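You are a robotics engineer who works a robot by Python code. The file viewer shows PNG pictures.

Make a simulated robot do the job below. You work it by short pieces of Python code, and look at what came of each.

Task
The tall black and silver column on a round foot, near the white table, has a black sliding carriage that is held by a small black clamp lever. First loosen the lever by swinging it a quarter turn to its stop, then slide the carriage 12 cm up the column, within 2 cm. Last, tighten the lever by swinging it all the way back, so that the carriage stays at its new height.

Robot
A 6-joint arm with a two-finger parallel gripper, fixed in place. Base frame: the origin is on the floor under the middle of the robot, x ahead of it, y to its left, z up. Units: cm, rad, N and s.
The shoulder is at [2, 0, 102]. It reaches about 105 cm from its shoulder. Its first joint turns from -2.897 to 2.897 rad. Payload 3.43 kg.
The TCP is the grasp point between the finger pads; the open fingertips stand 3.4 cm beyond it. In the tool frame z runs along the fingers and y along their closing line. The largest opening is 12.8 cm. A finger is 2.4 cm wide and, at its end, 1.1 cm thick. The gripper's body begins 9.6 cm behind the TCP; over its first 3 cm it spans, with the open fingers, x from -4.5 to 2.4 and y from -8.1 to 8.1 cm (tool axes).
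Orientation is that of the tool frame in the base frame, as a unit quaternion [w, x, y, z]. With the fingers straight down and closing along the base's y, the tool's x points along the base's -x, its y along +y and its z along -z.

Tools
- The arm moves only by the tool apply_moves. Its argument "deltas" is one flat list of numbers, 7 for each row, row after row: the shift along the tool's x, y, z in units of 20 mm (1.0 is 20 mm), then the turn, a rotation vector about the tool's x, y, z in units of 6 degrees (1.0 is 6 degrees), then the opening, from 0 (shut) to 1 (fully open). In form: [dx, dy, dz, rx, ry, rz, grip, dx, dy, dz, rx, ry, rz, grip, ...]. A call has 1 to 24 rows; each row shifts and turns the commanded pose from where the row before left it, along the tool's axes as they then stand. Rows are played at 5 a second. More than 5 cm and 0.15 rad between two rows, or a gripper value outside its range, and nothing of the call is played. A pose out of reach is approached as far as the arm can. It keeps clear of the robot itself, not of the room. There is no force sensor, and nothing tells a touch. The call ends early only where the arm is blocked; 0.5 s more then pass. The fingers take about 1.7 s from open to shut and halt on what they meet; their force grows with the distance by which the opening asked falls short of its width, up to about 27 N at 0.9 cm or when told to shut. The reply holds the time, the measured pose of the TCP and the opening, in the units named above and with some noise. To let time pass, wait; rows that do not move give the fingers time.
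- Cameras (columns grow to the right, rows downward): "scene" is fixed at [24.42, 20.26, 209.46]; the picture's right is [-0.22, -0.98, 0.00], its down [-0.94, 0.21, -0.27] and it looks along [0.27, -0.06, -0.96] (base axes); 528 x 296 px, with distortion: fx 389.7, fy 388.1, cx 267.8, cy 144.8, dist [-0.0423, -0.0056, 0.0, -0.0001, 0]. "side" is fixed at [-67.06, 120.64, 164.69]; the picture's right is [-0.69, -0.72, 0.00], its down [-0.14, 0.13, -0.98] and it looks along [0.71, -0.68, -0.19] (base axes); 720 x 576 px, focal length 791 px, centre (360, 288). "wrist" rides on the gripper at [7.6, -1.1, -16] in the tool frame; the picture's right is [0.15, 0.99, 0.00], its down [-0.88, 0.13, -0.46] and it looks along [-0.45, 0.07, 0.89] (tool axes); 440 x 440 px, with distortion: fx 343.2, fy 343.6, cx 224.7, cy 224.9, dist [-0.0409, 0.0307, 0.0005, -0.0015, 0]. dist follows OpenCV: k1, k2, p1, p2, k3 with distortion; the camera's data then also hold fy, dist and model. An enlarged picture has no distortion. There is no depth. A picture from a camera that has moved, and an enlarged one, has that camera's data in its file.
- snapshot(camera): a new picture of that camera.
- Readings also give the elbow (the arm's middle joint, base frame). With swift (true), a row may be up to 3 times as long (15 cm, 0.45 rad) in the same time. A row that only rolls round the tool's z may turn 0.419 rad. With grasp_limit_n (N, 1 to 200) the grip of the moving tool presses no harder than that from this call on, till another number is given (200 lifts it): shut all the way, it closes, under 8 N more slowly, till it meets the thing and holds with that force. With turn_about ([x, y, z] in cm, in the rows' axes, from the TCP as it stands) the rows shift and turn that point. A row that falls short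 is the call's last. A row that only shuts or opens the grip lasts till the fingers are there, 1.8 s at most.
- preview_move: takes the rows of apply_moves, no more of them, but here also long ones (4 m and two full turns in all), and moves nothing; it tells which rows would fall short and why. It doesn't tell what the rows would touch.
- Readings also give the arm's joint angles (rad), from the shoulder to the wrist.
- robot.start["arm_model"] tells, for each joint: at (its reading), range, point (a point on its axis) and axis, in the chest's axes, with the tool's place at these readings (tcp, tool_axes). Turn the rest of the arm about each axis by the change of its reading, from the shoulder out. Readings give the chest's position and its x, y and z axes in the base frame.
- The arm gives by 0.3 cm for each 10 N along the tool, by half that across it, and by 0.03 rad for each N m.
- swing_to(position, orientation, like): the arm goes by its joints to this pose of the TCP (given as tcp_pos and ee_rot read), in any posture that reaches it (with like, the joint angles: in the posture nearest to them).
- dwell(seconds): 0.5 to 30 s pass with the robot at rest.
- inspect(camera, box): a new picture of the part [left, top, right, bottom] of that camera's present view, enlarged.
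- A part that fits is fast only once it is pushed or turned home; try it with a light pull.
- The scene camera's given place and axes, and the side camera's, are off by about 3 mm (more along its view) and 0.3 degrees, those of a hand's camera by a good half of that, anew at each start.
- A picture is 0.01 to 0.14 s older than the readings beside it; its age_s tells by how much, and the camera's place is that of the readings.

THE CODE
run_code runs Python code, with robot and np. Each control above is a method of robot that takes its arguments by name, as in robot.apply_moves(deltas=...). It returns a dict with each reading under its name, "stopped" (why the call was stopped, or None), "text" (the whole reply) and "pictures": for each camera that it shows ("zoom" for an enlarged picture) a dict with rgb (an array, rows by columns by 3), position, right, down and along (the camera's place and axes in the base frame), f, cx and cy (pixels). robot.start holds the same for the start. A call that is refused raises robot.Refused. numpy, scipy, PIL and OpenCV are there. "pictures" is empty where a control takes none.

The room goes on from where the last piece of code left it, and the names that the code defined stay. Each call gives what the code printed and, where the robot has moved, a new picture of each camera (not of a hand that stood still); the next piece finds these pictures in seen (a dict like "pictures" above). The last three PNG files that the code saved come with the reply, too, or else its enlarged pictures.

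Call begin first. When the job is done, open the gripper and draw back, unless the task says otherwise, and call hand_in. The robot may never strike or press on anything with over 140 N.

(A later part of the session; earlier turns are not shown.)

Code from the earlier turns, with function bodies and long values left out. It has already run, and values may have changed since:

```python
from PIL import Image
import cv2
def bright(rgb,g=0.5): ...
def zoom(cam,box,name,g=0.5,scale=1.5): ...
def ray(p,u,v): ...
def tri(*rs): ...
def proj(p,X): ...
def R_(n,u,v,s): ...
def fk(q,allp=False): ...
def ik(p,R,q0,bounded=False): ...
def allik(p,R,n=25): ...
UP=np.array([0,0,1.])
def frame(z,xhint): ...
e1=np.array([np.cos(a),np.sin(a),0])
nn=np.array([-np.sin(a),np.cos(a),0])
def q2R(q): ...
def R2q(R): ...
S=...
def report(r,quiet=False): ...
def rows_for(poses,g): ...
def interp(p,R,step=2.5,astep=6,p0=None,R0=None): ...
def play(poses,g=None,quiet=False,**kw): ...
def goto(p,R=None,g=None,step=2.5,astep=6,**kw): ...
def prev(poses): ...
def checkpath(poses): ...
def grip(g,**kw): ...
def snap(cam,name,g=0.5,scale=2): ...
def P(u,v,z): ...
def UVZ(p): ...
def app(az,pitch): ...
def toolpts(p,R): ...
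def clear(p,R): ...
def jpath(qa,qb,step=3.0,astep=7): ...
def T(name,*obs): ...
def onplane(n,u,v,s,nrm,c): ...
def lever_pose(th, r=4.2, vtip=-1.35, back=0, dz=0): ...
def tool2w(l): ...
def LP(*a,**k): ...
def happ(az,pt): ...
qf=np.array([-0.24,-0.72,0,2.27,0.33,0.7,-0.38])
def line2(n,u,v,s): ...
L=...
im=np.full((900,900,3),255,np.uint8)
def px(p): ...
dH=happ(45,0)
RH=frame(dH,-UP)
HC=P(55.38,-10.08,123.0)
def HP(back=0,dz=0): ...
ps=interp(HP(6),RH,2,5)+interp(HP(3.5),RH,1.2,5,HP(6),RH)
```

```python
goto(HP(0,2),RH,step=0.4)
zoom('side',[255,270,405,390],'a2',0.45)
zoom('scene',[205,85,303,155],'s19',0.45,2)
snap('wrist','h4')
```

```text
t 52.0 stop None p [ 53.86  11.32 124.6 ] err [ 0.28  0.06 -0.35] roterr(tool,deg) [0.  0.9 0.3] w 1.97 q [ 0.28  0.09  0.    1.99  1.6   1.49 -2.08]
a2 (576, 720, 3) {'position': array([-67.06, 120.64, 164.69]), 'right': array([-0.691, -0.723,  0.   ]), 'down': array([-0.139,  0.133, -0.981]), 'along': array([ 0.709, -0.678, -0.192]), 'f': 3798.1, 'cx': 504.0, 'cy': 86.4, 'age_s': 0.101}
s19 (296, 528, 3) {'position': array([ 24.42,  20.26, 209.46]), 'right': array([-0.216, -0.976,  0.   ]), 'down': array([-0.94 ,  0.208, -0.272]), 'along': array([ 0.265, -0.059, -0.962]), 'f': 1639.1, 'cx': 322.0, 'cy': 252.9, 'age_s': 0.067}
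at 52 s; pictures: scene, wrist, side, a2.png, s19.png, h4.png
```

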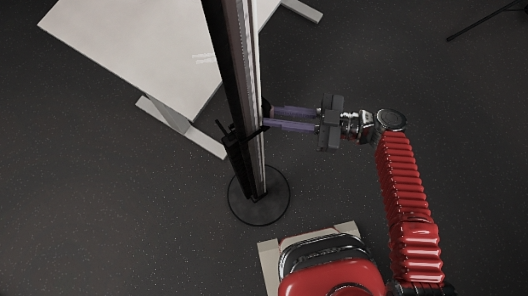

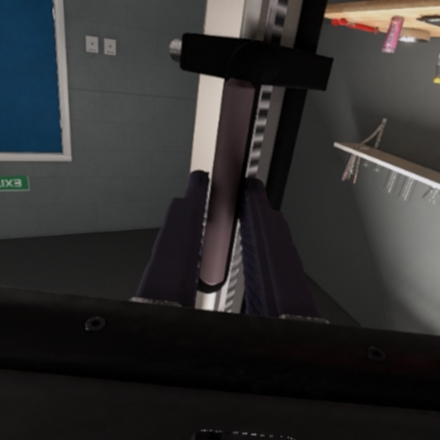

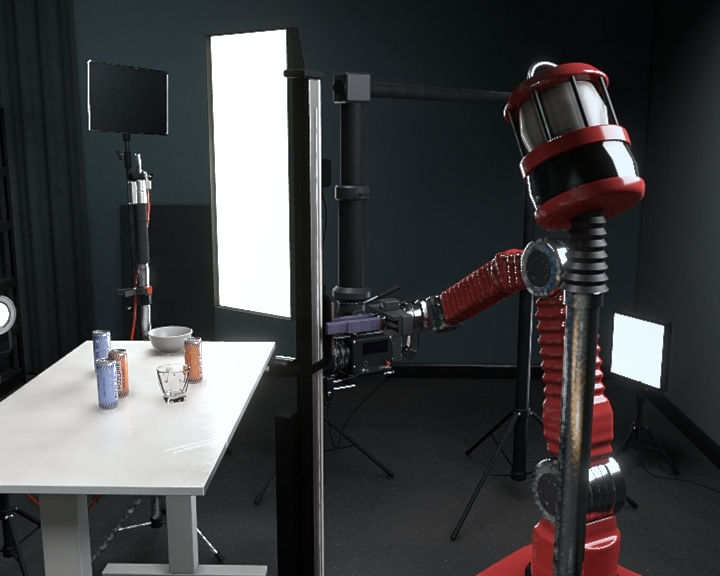

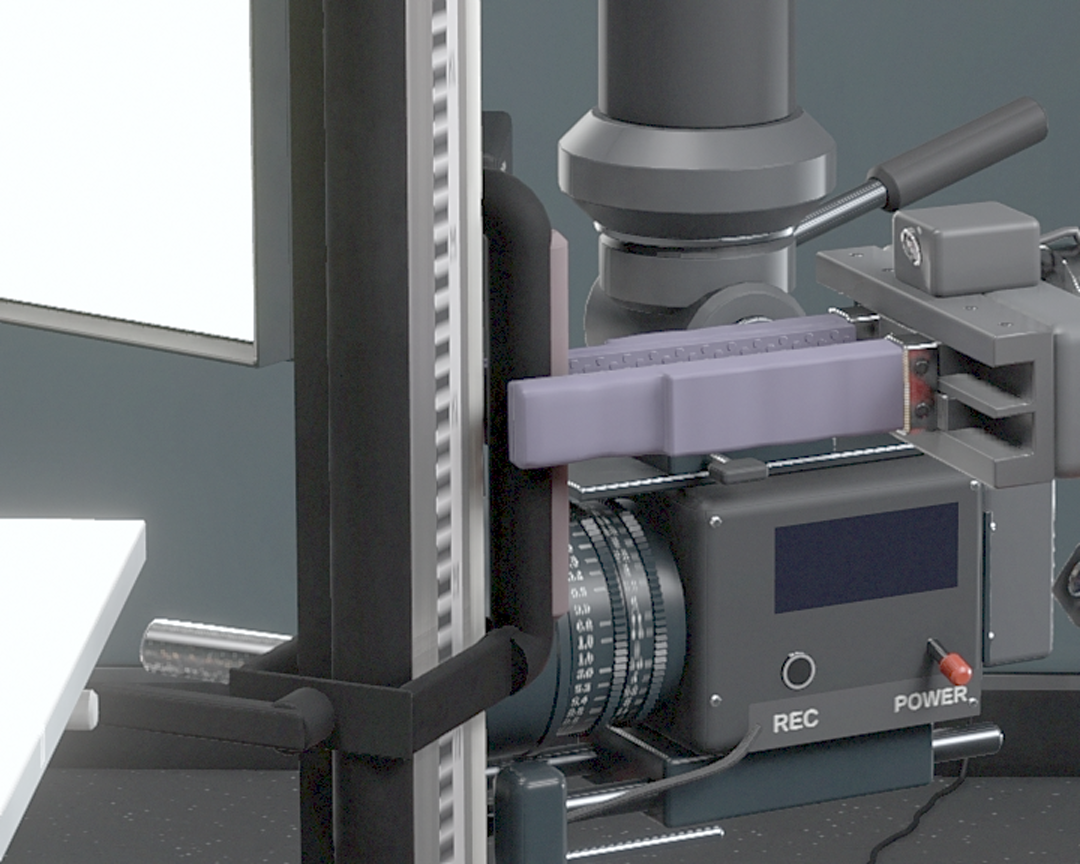

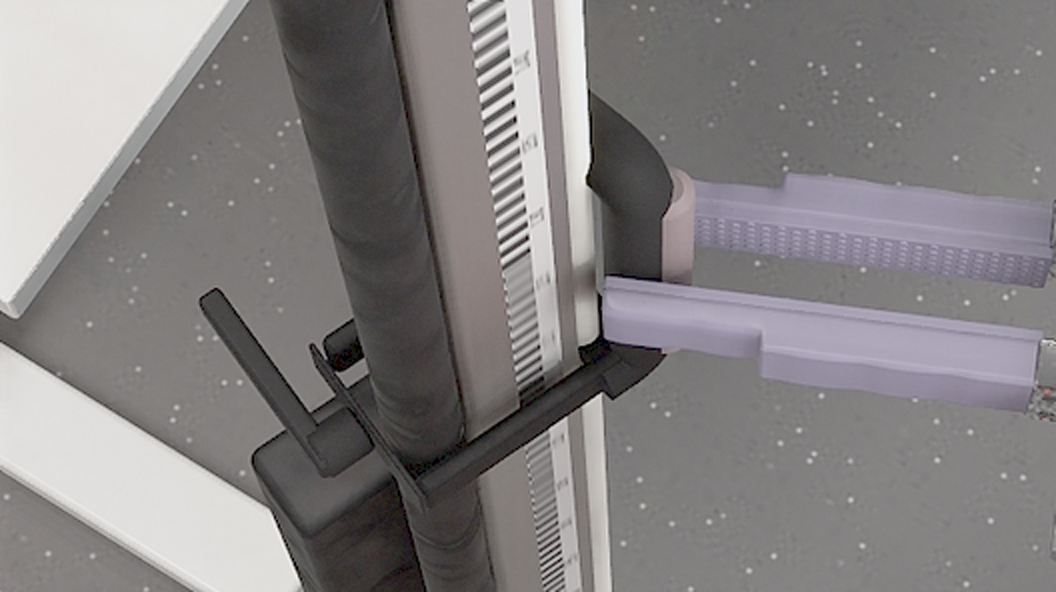

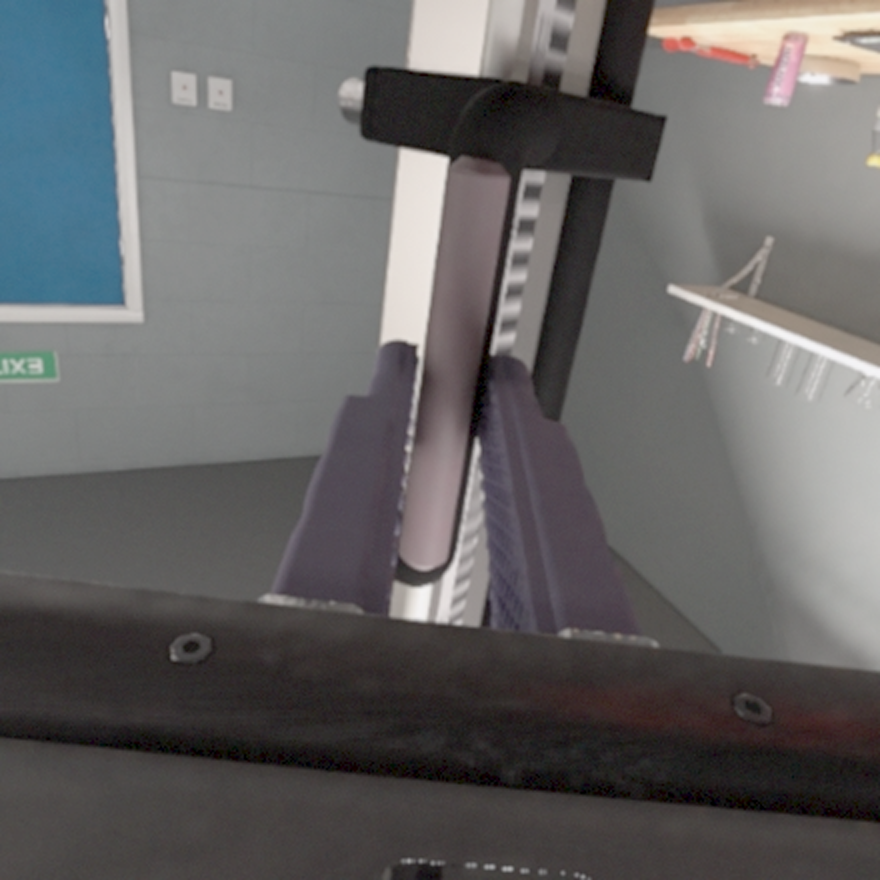

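```python
def zcorner(n,u,v,s):
    o,d=R_(n,u,v,s); c=np.array([51.33,20.9]); t=((c-o[:2])@d[:2])/(d[:2]@d[:2]); return (o+t*d)[2]
z0=zcorner('a',514,565,1.5); print(z0, zcorner('a2',411,692,1.5)-z0)
goto(HP(0,7),RH,step=0.6)
if abs(S['mp'][2]-S['p'][2])<0.8:
    goto(HP(0,12.55),RH,step=0.6)
zoom('side',[255,250,375,346],'a3',0.45)
zoom('scene',[205,70,303,140],'s20',0.45,2)
snap('wrist','h5')
```

```text
116.91339682956261 1.409060909321056
t 54.1 stop None p [ 53.91  11.39 130.03] err [0.33 0.13 0.08] roterr(tool,deg) [0.  1.  0.4] w 1.97 q [ 0.28  0.04  0.    1.9   1.58  1.49 -1.94]
t 56.4 stop None p [ 53.92  11.35 135.58] err [0.34 0.09 0.08] roterr(tool,deg) [0.1 1.1 0.3] w 1.97 q [ 0.28  0.02  0.    1.79  1.57  1.48 -1.8 ]
a3 (576, 720, 3) {'position': array([-67.06, 120.64, 164.69]), 'right': array([-0.691, -0.723,  0.   ]), 'down': array([-0.139,  0.133, -0.981]), 'along': array([ 0.709, -0.678, -0.192]), 'f': 4747.6, 'cx': 630.0, 'cy': 228.0, 'age_s': 0.115}
s20 (296, 528, 3) {'position': array([ 24.42,  20.26, 209.46]), 'right': array([-0.216, -0.976,  0.   ]), 'down': array([-0.94 ,  0.208, -0.272]), 'along': array([ 0.265, -0.059, -0.962]), 'f': 1637.1, 'cx': 322.1, 'cy': 316.2, 'age_s': 0.08}
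at 56 s; pictures: scene, wrist, side, a3.png, s20.png, h5.png
```

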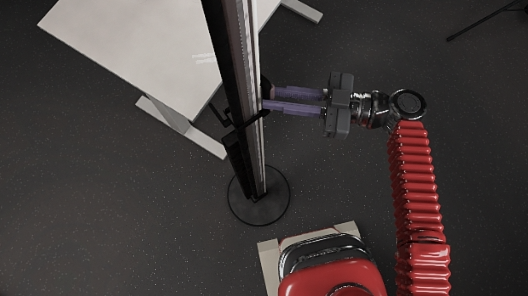

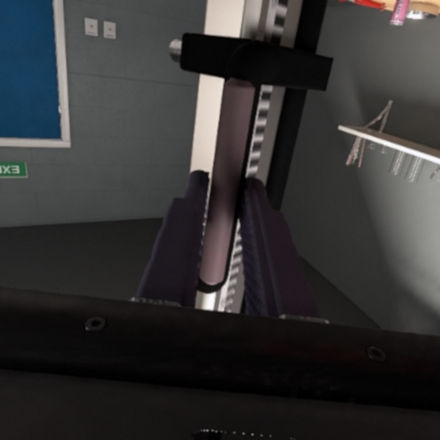

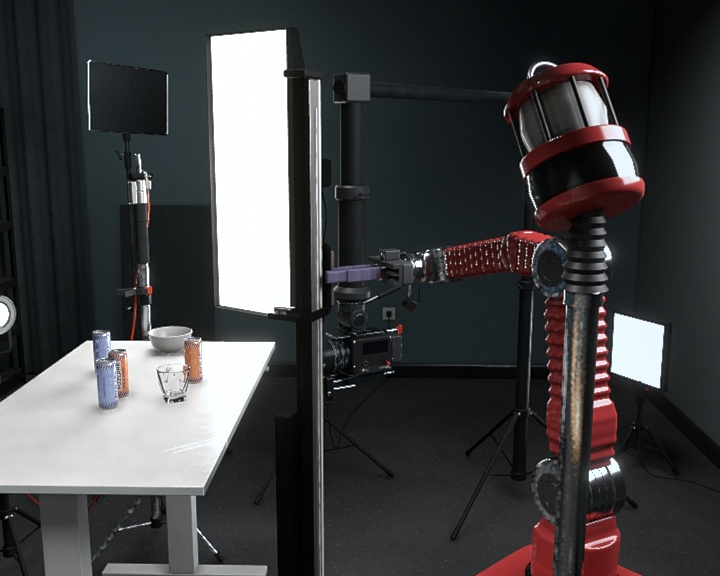

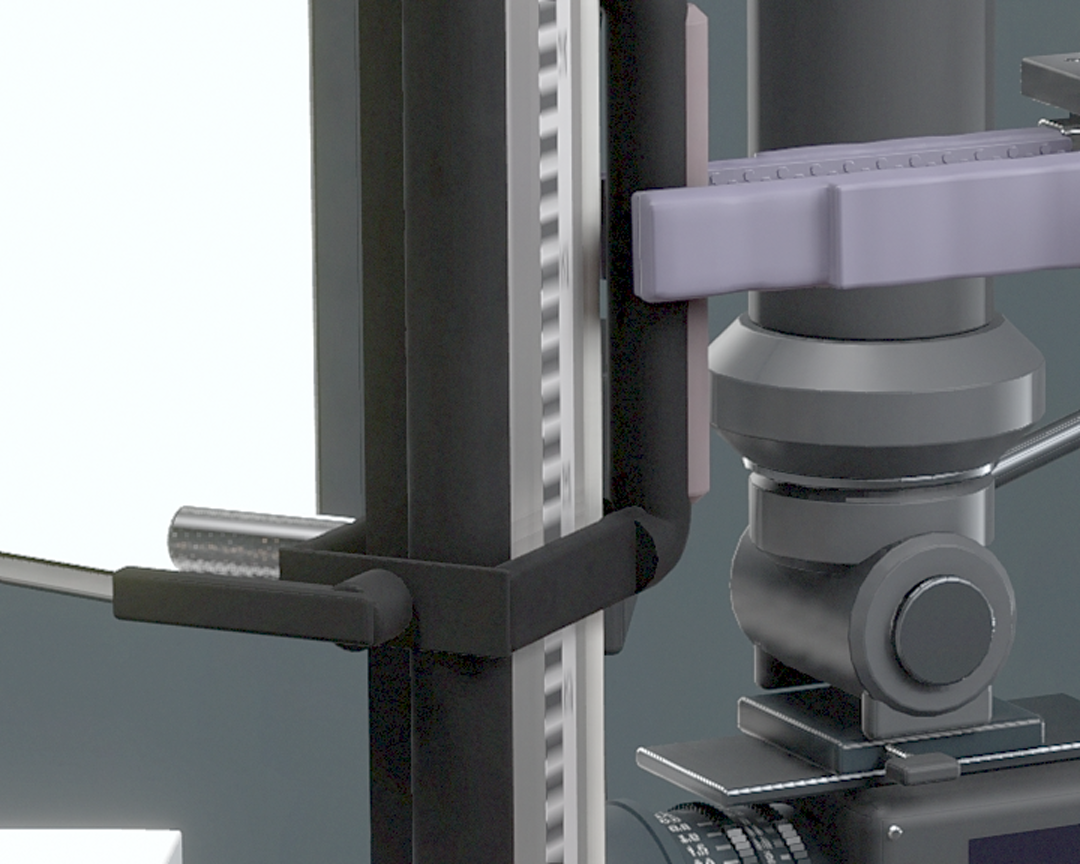

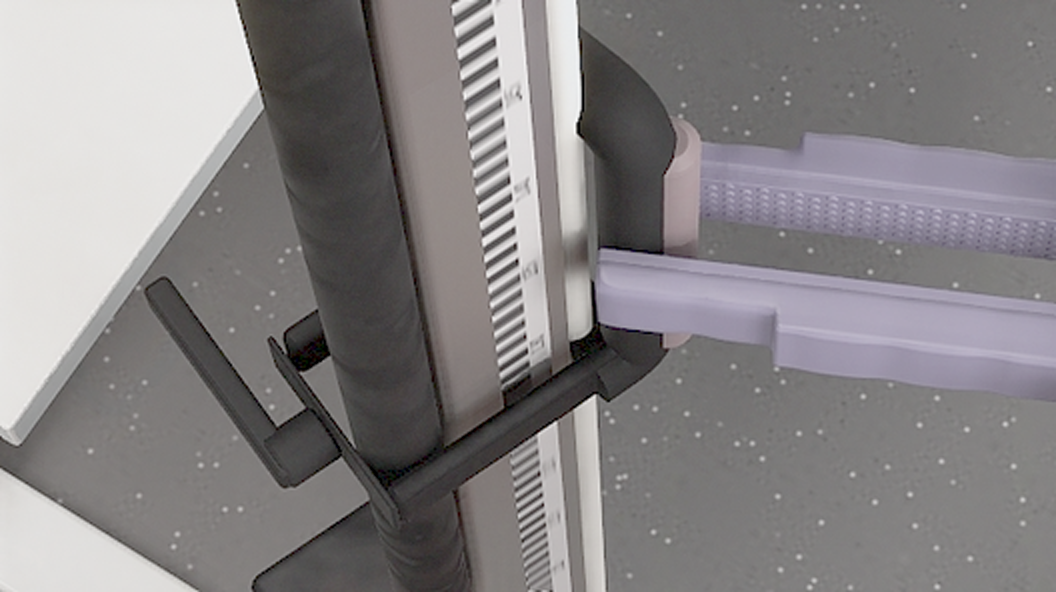

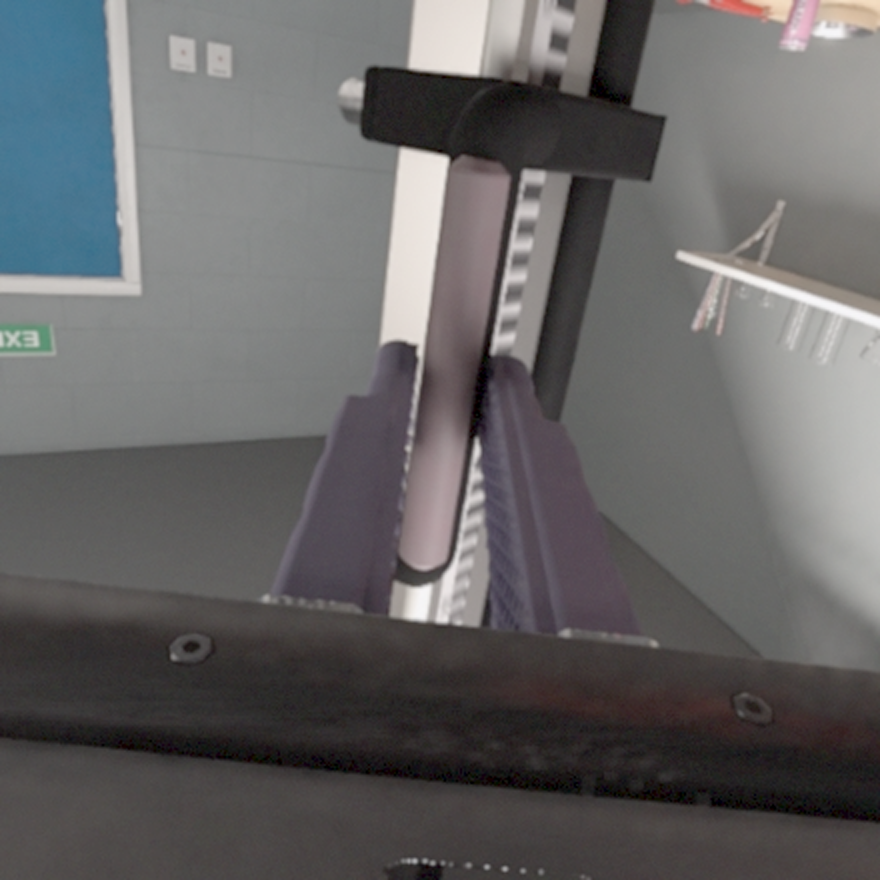

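```python
print('rise',zcorner('a3',508,570,1.5)-z0)
grip(4.2/12.8)
report(robot.dwell(seconds=1.5))
goto(HP(7,12.55),RH,step=1.5)
zoom('side',[255,250,375,346],'a4',0.45)
```

```text
rise 12.386877575194077
t 57.5 stop None p [ 53.64  11.46 135.78] err [0.06 0.2  0.28] roterr(tool,deg) [-0.  -0.1 -0. ] w 4.25 q [ 0.27  0.01  0.    1.8   1.59  1.49 -1.82]
t 59.0 stop None p [ 53.83  11.36 135.59] err [0.25 0.1  0.09] roterr(tool,deg) [-0.1  0.   0. ] w 4.25 q [ 0.27  0.02  0.    1.8   1.59  1.49 -1.82]
t 60.4 stop None p [ 51.27   4.97 135.87] err [0.15 0.26 0.37] roterr(tool,deg) [-0.1  0.   0. ] w 4.25 q [ 0.43  0.02  0.    1.8   1.55  1.64 -1.82]
a4 (576, 720, 3) {'position': array([-67.06, 120.64, 164.69]), 'right': array([-0.691, -0.723,  0.   ]), 'down': array([-0.139,  0.133, -0.981]), 'along': array([ 0.709, -0.678, -0.192]), 'f': 4747.6, 'cx': 630.0, 'cy': 228.0, 'age_s': 0.078}
at 60 s; pictures: scene, wrist, side, a4.png
```

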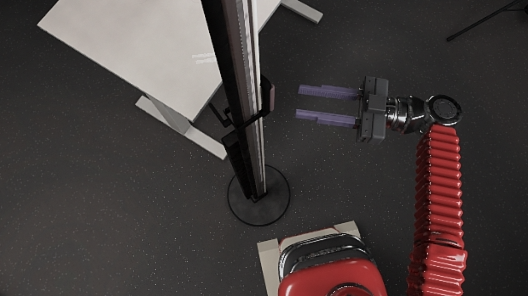

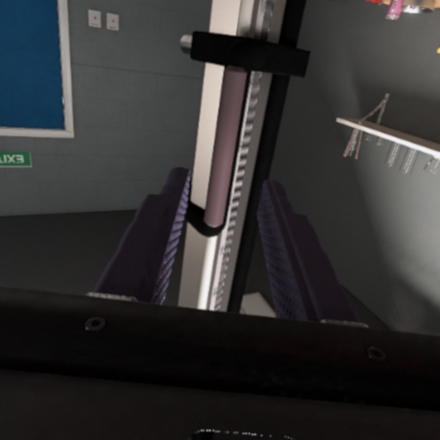

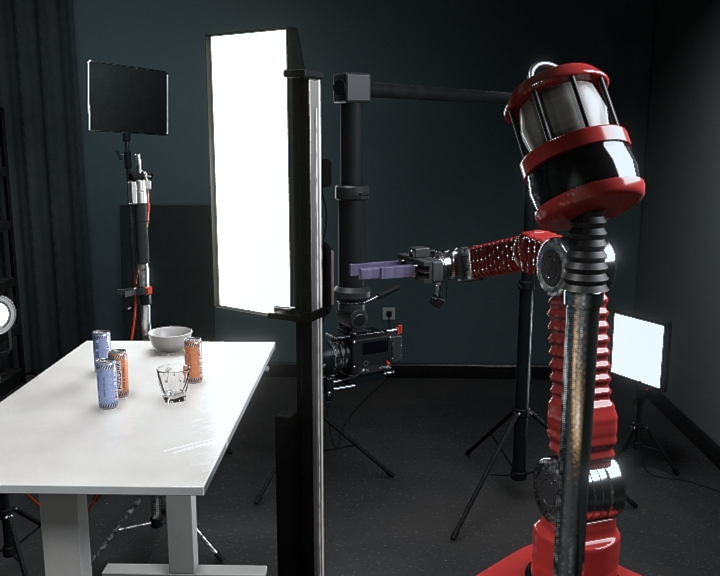

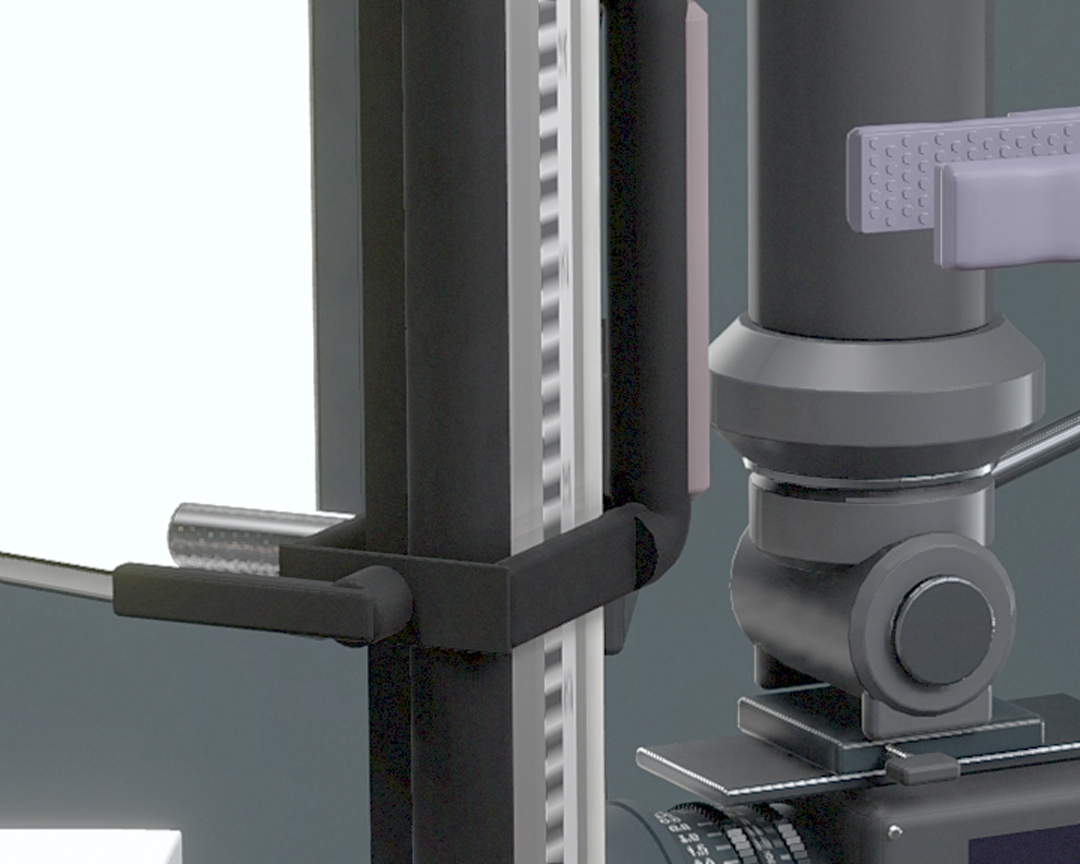

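```python
DZ=zcorner('a4',508,566.5,1.5)-z0; print(DZ)
dG=app(6,5)
pv2=P(55,11.5,129.5); Rv2=frame(app(18,5),-e1)
qv2,e=ik(pv2,Rv2,np.array([-1.09,0.45,0,1.64,-1.31,1.83,0.6])); print(qv2.round(2),e)
qm2=np.array([-1.0,-0.45,0,2.0,-0.3,0.7,-0.3])
qh2,e=ik(HP(12,12.55),RH,S['q'])
ps=interp(HP(12,12.55),RH)+jpath(qh2,qf)+jpath(qf,qm2)+jpath(qm2,qv2); ps[-1]=(pv2,Rv2)
for p,R in ps: print(UVZ(p),round(clear(p,R),1))
q=qv2
for a_ in [(-90,5),(-90,0),(-60,0),(-30,0),(0,0),(0,4),(0,6)]:
    q,e=ik(*LP(a_[0],back=a_[1],dz=DZ),q); print(a_,q.round(2))
```

```text
12.466694565171153
[-1.1   0.37  0.    1.45 -1.39  1.89  0.32] 1.5762382875140229e-12
[ 46.73 -18.59 135.5 ] 15.4
[ 44.97 -20.36 135.5 ] 17.6
[ 45.57 -17.67 134.11] 15.0
[ 45.89 -15.   132.56] 12.5
[ 45.88 -12.43 130.88] 10.5
[ 45.56 -10.06 129.15] 9.1
[ 44.91  -7.93 127.38] 8.7
[ 43.98  -6.16 125.72] 9.3
[ 42.8   -4.75 124.27] 10.7
[ 41.47  -3.79 123.3 ] 12.5
[ 40.2   -3.19 123.1 ] 14.3
[ 39.08  -2.72 123.77] 15.8
[ 38.5   -2.38 124.5 ] 16.5
[ 39.58   0.01 124.94] 14.4
[ 40.59   2.6  125.46] 13.0
[ 41.47   5.4  126.05] 12.6
[ 42.17   8.27 126.67] 13.6
[ 42.67  11.17 127.32] 15.3
[ 42.97  14.13 127.99] 17.6
[ 43.06  17.06 128.67] 20.4
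[ 42.95  20.   129.35] 23.5
[ 42.94  20.07 129.37] 23.5
[ 44.4   19.07 127.76] 21.9
[ 45.81  17.87 126.45] 20.1
[ 47.13  16.58 125.5 ] 18.3
[ 48.4   15.25 124.87] 16.5
[ 49.6   13.94 124.57] 14.8
[ 50.71  12.74 124.58] 13.4
[ 51.7   11.73 124.85] 12.2
[ 52.59  10.94 125.35] 11.4
[ 53.37  10.4  126.04] 11.0
[ 53.99  10.17 126.83] 11.1
[ 54.47  10.24 127.68] 11.5
[ 54.81  10.62 128.54] 12.5
[ 54.98  11.29 129.32] 13.8
[ 55.   11.5 129.5] 14.2
(-90, 5) [-0.94  0.59  0.    1.12 -1.42  1.97  0.2 ]
(-90, 0) [-0.87  0.54  0.    1.21 -1.42  1.89  0.23]
(-60, 0) [-0.88  0.53  0.    1.28 -1.4   1.88 -0.24]
(-30, 0) [-0.89  0.5   0.    1.37 -1.38  1.88 -0.7 ]
(0, 0) [-0.9   0.45  0.    1.45 -1.36  1.89 -1.19]
(0, 4) [-0.96  0.49  0.    1.38 -1.34  1.95 -1.2 ]
(0, 6) [-0.99  0.51  0.    1.34 -1.34  1.98 -1.21]
at 60 s; pictures: none, as the robot has not moved
```

```python
r=play(ps,g=3.2/12.8)
bias=np.array([0.15,0.03,0.2])
if not r.get('bad'):
    goto(*LP(-90,back=3.5,dz=DZ),step=1.5,astep=4)
print(UVZ(tool2w([0,0,3.4+3.5])[0]))
zoom('wrist',[160,80,300,220],'w20z',0.45,2)
zoom('scene',[180,85,278,155],'s21',0.45,2)
```

```text
t 65.8 stop None p [ 34.48  35.37 126.89] err [0.14 0.17 0.44] roterr(tool,deg) [-0.1  0.1 -0. ] w 3.24 q [-1.02 -0.31  0.    1.89 -0.47  0.9  -0.21]
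t 68.6 stop None p [ 45.49  33.28 129.89] err [0.15 0.09 0.39] roterr(tool,deg) [-0.  -0.1  0.1] w 3.24 q [-1.1   0.37  0.    1.44 -1.4   1.89  0.31]
t 70.5 stop None p [ 54.18  30.7  128.96] err [0.18 0.14 0.12] roterr(tool,deg) [-0.2  0.2  0.2] w 3.24 q [-0.92  0.58  0.    1.13 -1.42  1.95  0.2 ]
[ 62.72  -1.26 128.34]
w20z (440, 440, 3) {'position': array([ 39.66,  40.62, 131.53]), 'right': array([-0.163,  0.009, -0.987]), 'down': array([ 0.527,  0.846, -0.079]), 'along': array([ 0.834, -0.533, -0.143]), 'f': 1069.7, 'cx': 202.7, 'cy': 455.2, 'age_s': 0.048}
s21 (296, 528, 3) {'position': array([ 24.42,  20.26, 209.46]), 'right': array([-0.216, -0.976,  0.   ]), 'down': array([-0.94 ,  0.208, -0.272]), 'along': array([ 0.265, -0.059, -0.962]), 'f': 1637.1, 'cx': 427.5, 'cy': 253.0, 'age_s': 0.108}
at 70 s; pictures: scene, wrist, side, w20z.png, s21.png
```

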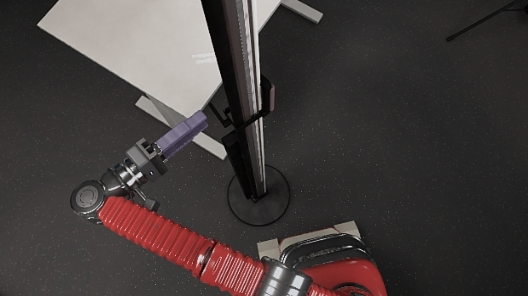

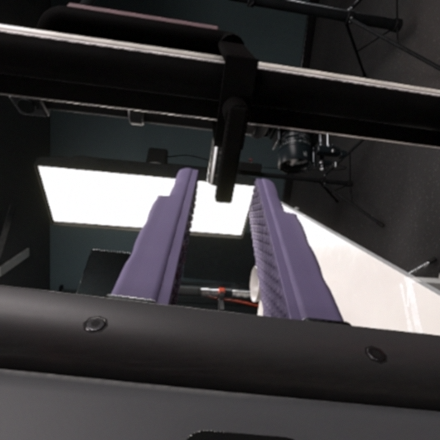

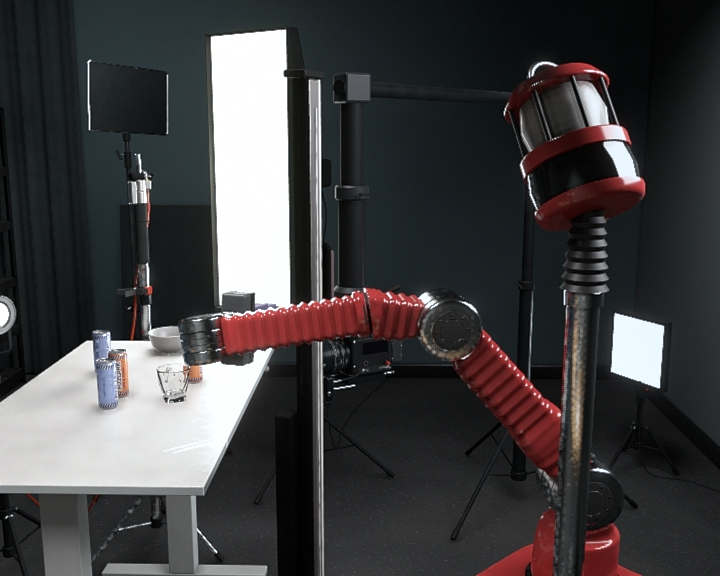

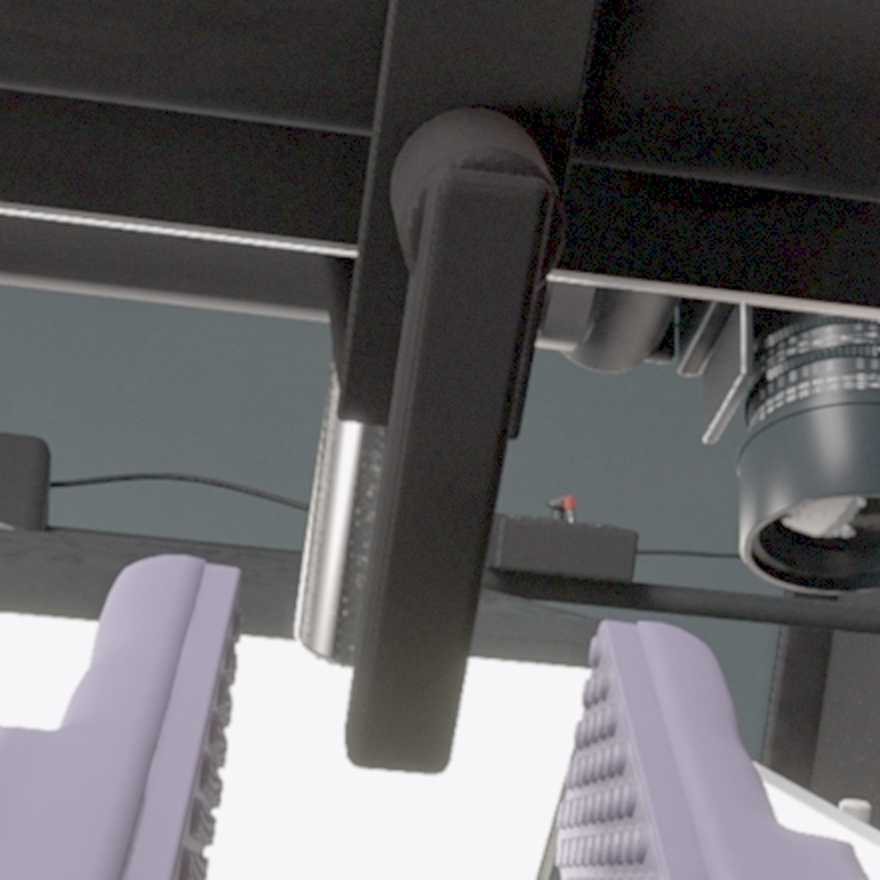

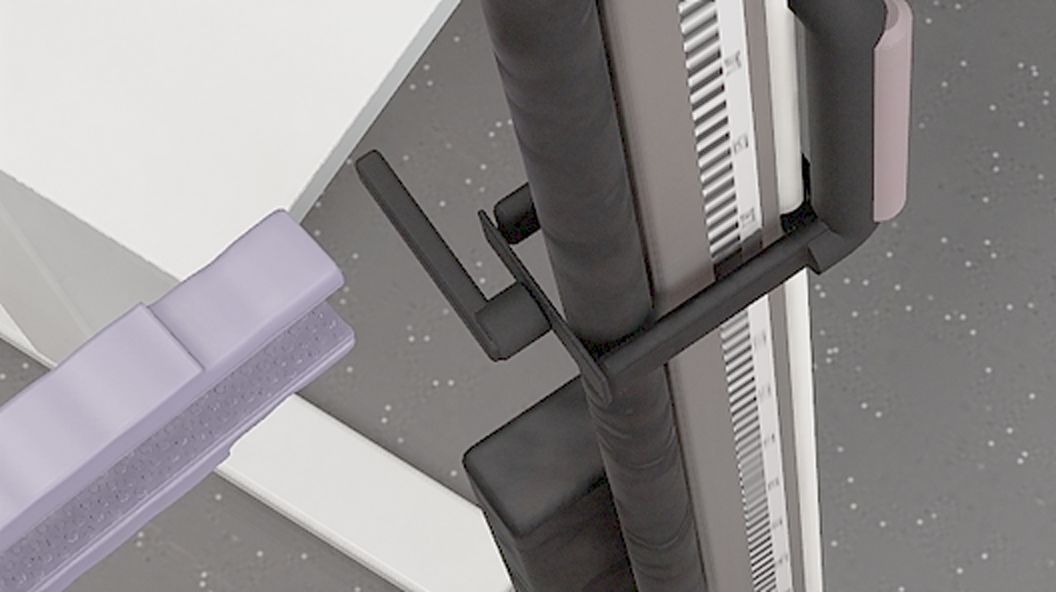

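```python
goto(*LP(-90,dz=DZ),step=0.8)
print(UVZ(tool2w([0,0,3.4])[0]))
grip(0.0,grasp_limit_n=12)
report(robot.dwell(seconds=0.5))
zoom('wrist',[160,70,290,200],'w21z',0.45,2)
if 1.1<S['w']<1.45:
    play([LP(-t,dz=DZ) for t in np.linspace(87,48,14)])
    if S['w']<1.45:
        play([LP(-t,dz=DZ) for t in np.linspace(45,10,13)])
zoom('wrist',[160,70,290,200],'w22z',0.45,2)
zoom('scene',[180,85,278,155],'s22',0.45,2)
```

```text
t 71.9 stop None p [ 55.91  27.65 128.75] err [0.14 0.1  0.22] roterr(tool,deg) [-0.1  0.2  0.2] w 3.24 q [-0.87  0.55  0.    1.2  -1.42  1.89  0.22]
[ 62.68  -1.29 128.45]
t 74.0 stop None p [ 55.95  27.62 128.54] err [0.18 0.07 0.01] roterr(tool,deg) [-0.3  0.   0.1] w 1.26 q [-0.87  0.55  0.    1.2  -1.41  1.89  0.22]
t 74.5 stop None p [ 55.95  27.62 128.54] err [0.18 0.07 0.01] roterr(tool,deg) [-0.4  0.1  0.2] w 1.25 q [-0.87  0.55  0.    1.2  -1.41  1.89  0.22]
w21z (440, 440, 3) {'position': array([ 41.43,  37.56, 131.25]), 'right': array([-0.164,  0.013, -0.986]), 'down': array([ 0.527,  0.847, -0.076]), 'along': array([ 0.834, -0.532, -0.146]), 'f': 1149.6, 'cx': 218.4, 'cy': 523.1, 'age_s': 0.037}
t 77.7 stop None p [ 55.03  27.31 125.83] err [0.25 0.2  0.11] roterr(tool,deg) [-0.  -0.1  0.2] w 1.21 q [-0.88  0.52  0.    1.31 -1.39  1.88 -0.42]
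t 80.8 stop None p [ 52.66  26.23 124.34] err [ 0.05  0.11 -0.06] roterr(tool,deg) [-0.3 -0.3  0.1] w 1.25 q [-0.9   0.48  0.    1.41 -1.36  1.89 -1.03]
w22z (440, 440, 3) {'position': array([ 44.9 ,  39.44, 133.73]), 'right': array([-0.865, -0.501, -0.029]), 'down': array([-0.248,  0.477, -0.844]), 'along': array([ 0.437, -0.722, -0.536]), 'f': 1149.6, 'cx': 218.4, 'cy': 523.1, 'age_s': 0.047}
s22 (296, 528, 3) {'position': array([ 24.42,  20.26, 209.46]), 'right': array([-0.216, -0.976,  0.   ]), 'down': array([-0.94 ,  0.208, -0.272]), 'along': array([ 0.265, -0.059, -0.962]), 'f': 1637.1, 'cx': 427.5, 'cy': 253.0, 'age_s': 0.108}
at 81 s; pictures: scene, wrist, side, w21z.png, w22z.png, s22.png
```

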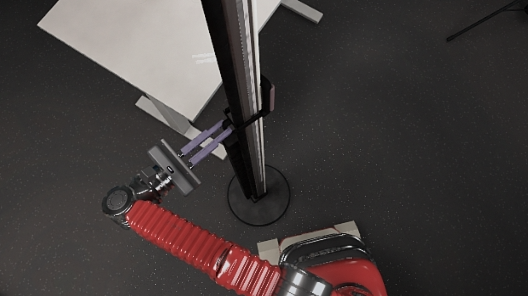

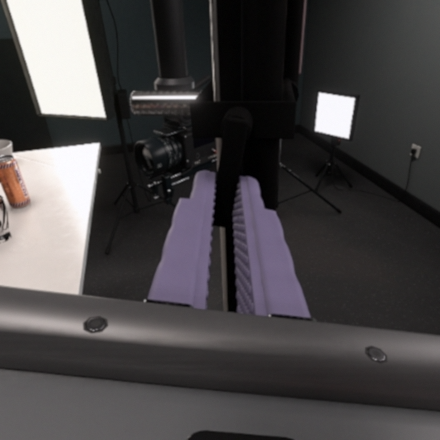

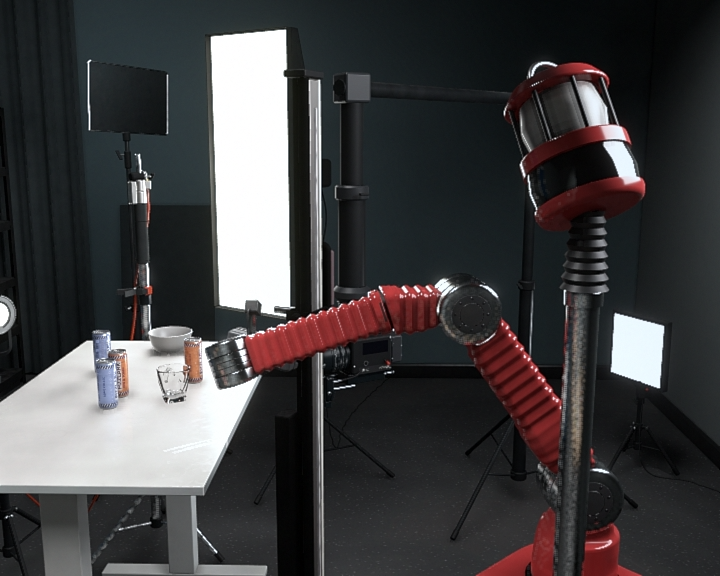

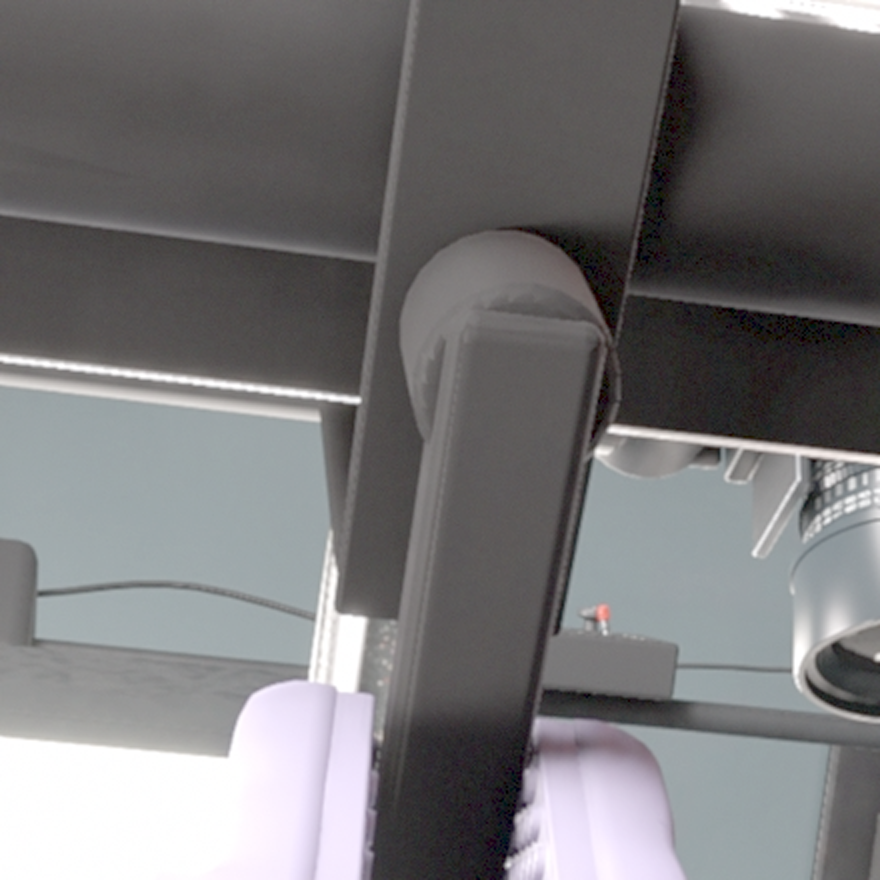

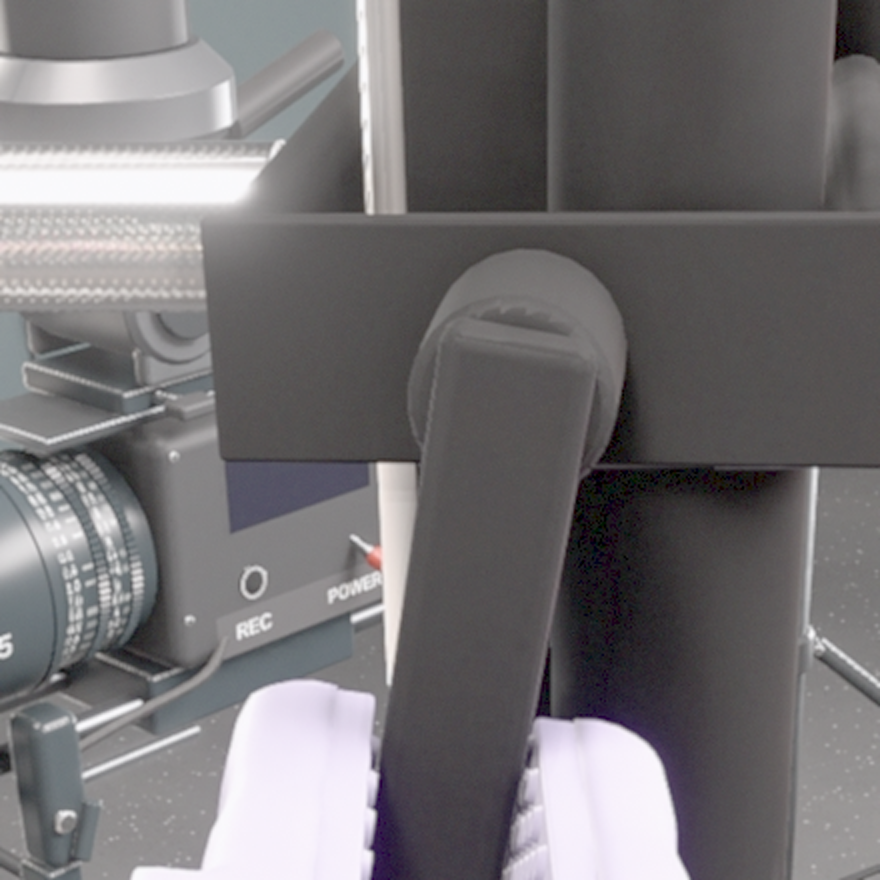

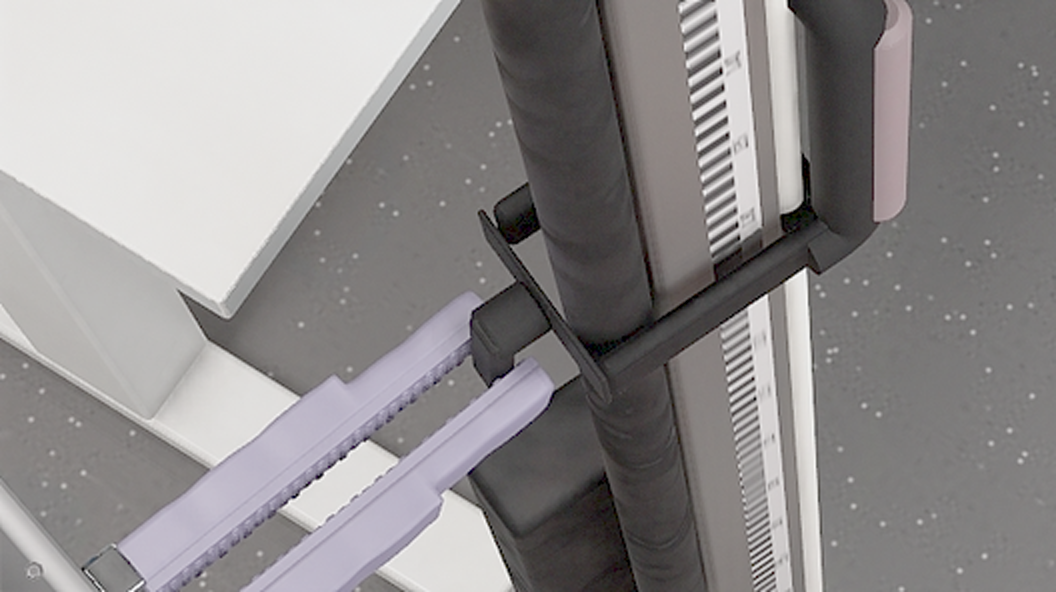

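```python
play([LP(-t,dz=DZ) for t in (8,6,4,2,0)])
play([LP(t,dz=DZ) for t in (1,2,3)])
zoom('wrist',[160,70,290,200],'w23z',0.45,2)
play([LP(t,dz=DZ) for t in (2,1.3)])
grip(3.2/12.8)
goto(*LP(0,dz=DZ),step=0.5)
zoom('wrist',[160,70,290,200],'w24z',0.45,2)
zoom('scene',[180,85,278,155],'s24',0.45,2)
```

```text
t 82.4 stop None p [ 52.16  26.05 124.44] err [0.22 0.23 0.11] roterr(tool,deg) [ 0.  -0.4 -0.1] w 1.26 q [-0.9   0.46  0.    1.44 -1.35  1.89 -1.19]
t 83.6 stop None p [ 52.14  26.03 124.46] err [0.4  0.3  0.12] roterr(tool,deg) [ 0.6 -0.3  0.4] w 1.38 q [-0.91  0.45  0.    1.45 -1.36  1.88 -1.24]
w23z (440, 440, 3) {'position': array([ 45.61,  39.99, 133.57]), 'right': array([-0.833, -0.519,  0.19 ]), 'down': array([-0.42 ,  0.372, -0.828]), 'along': array([ 0.359, -0.769, -0.528]), 'f': 1149.6, 'cx': 218.4, 'cy': 523.1, 'age_s': 0.04}
t 84.4 stop None p [ 52.14  26.03 124.45] err [0.29 0.25 0.12] roterr(tool,deg) [ 0.6 -0.2  0.3] w 1.32 q [-0.91  0.45  0.    1.45 -1.36  1.88 -1.21]
t 85.1 stop None p [ 52.03  25.77 124.55] err [ 0.18 -0.01  0.22] roterr(tool,deg) [-0.2 -0.2 -0.3] w 3.19 q [-0.9   0.45  0.    1.45 -1.36  1.89 -1.22]
t 85.6 stop None p [ 52.06  25.96 124.51] err [0.12 0.14 0.18] roterr(tool,deg) [-0.  -0.3 -0.2] w 3.19 q [-0.9   0.45  0.    1.44 -1.36  1.89 -1.2 ]
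w24z (440, 440, 3) {'position': array([ 45.37,  39.69, 133.72]), 'right': array([-0.846, -0.512,  0.148]), 'down': array([-0.385,  0.393, -0.835]), 'along': array([ 0.37 , -0.763, -0.53 ]), 'f': 1149.6, 'cx': 218.4, 'cy': 523.1, 'age_s': 0.046}
s24 (296, 528, 3) {'position': array([ 24.42,  20.26, 209.46]), 'right': array([-0.216, -0.976,  0.   ]), 'down': array([-0.94 ,  0.208, -0.272]), 'along': array([ 0.265, -0.059, -0.962]), 'f': 1637.1, 'cx': 427.5, 'cy': 253.0, 'age_s': 0.106}
at 86 s; pictures: scene, wrist, side, w23z.png, w24z.png, s24.png
```

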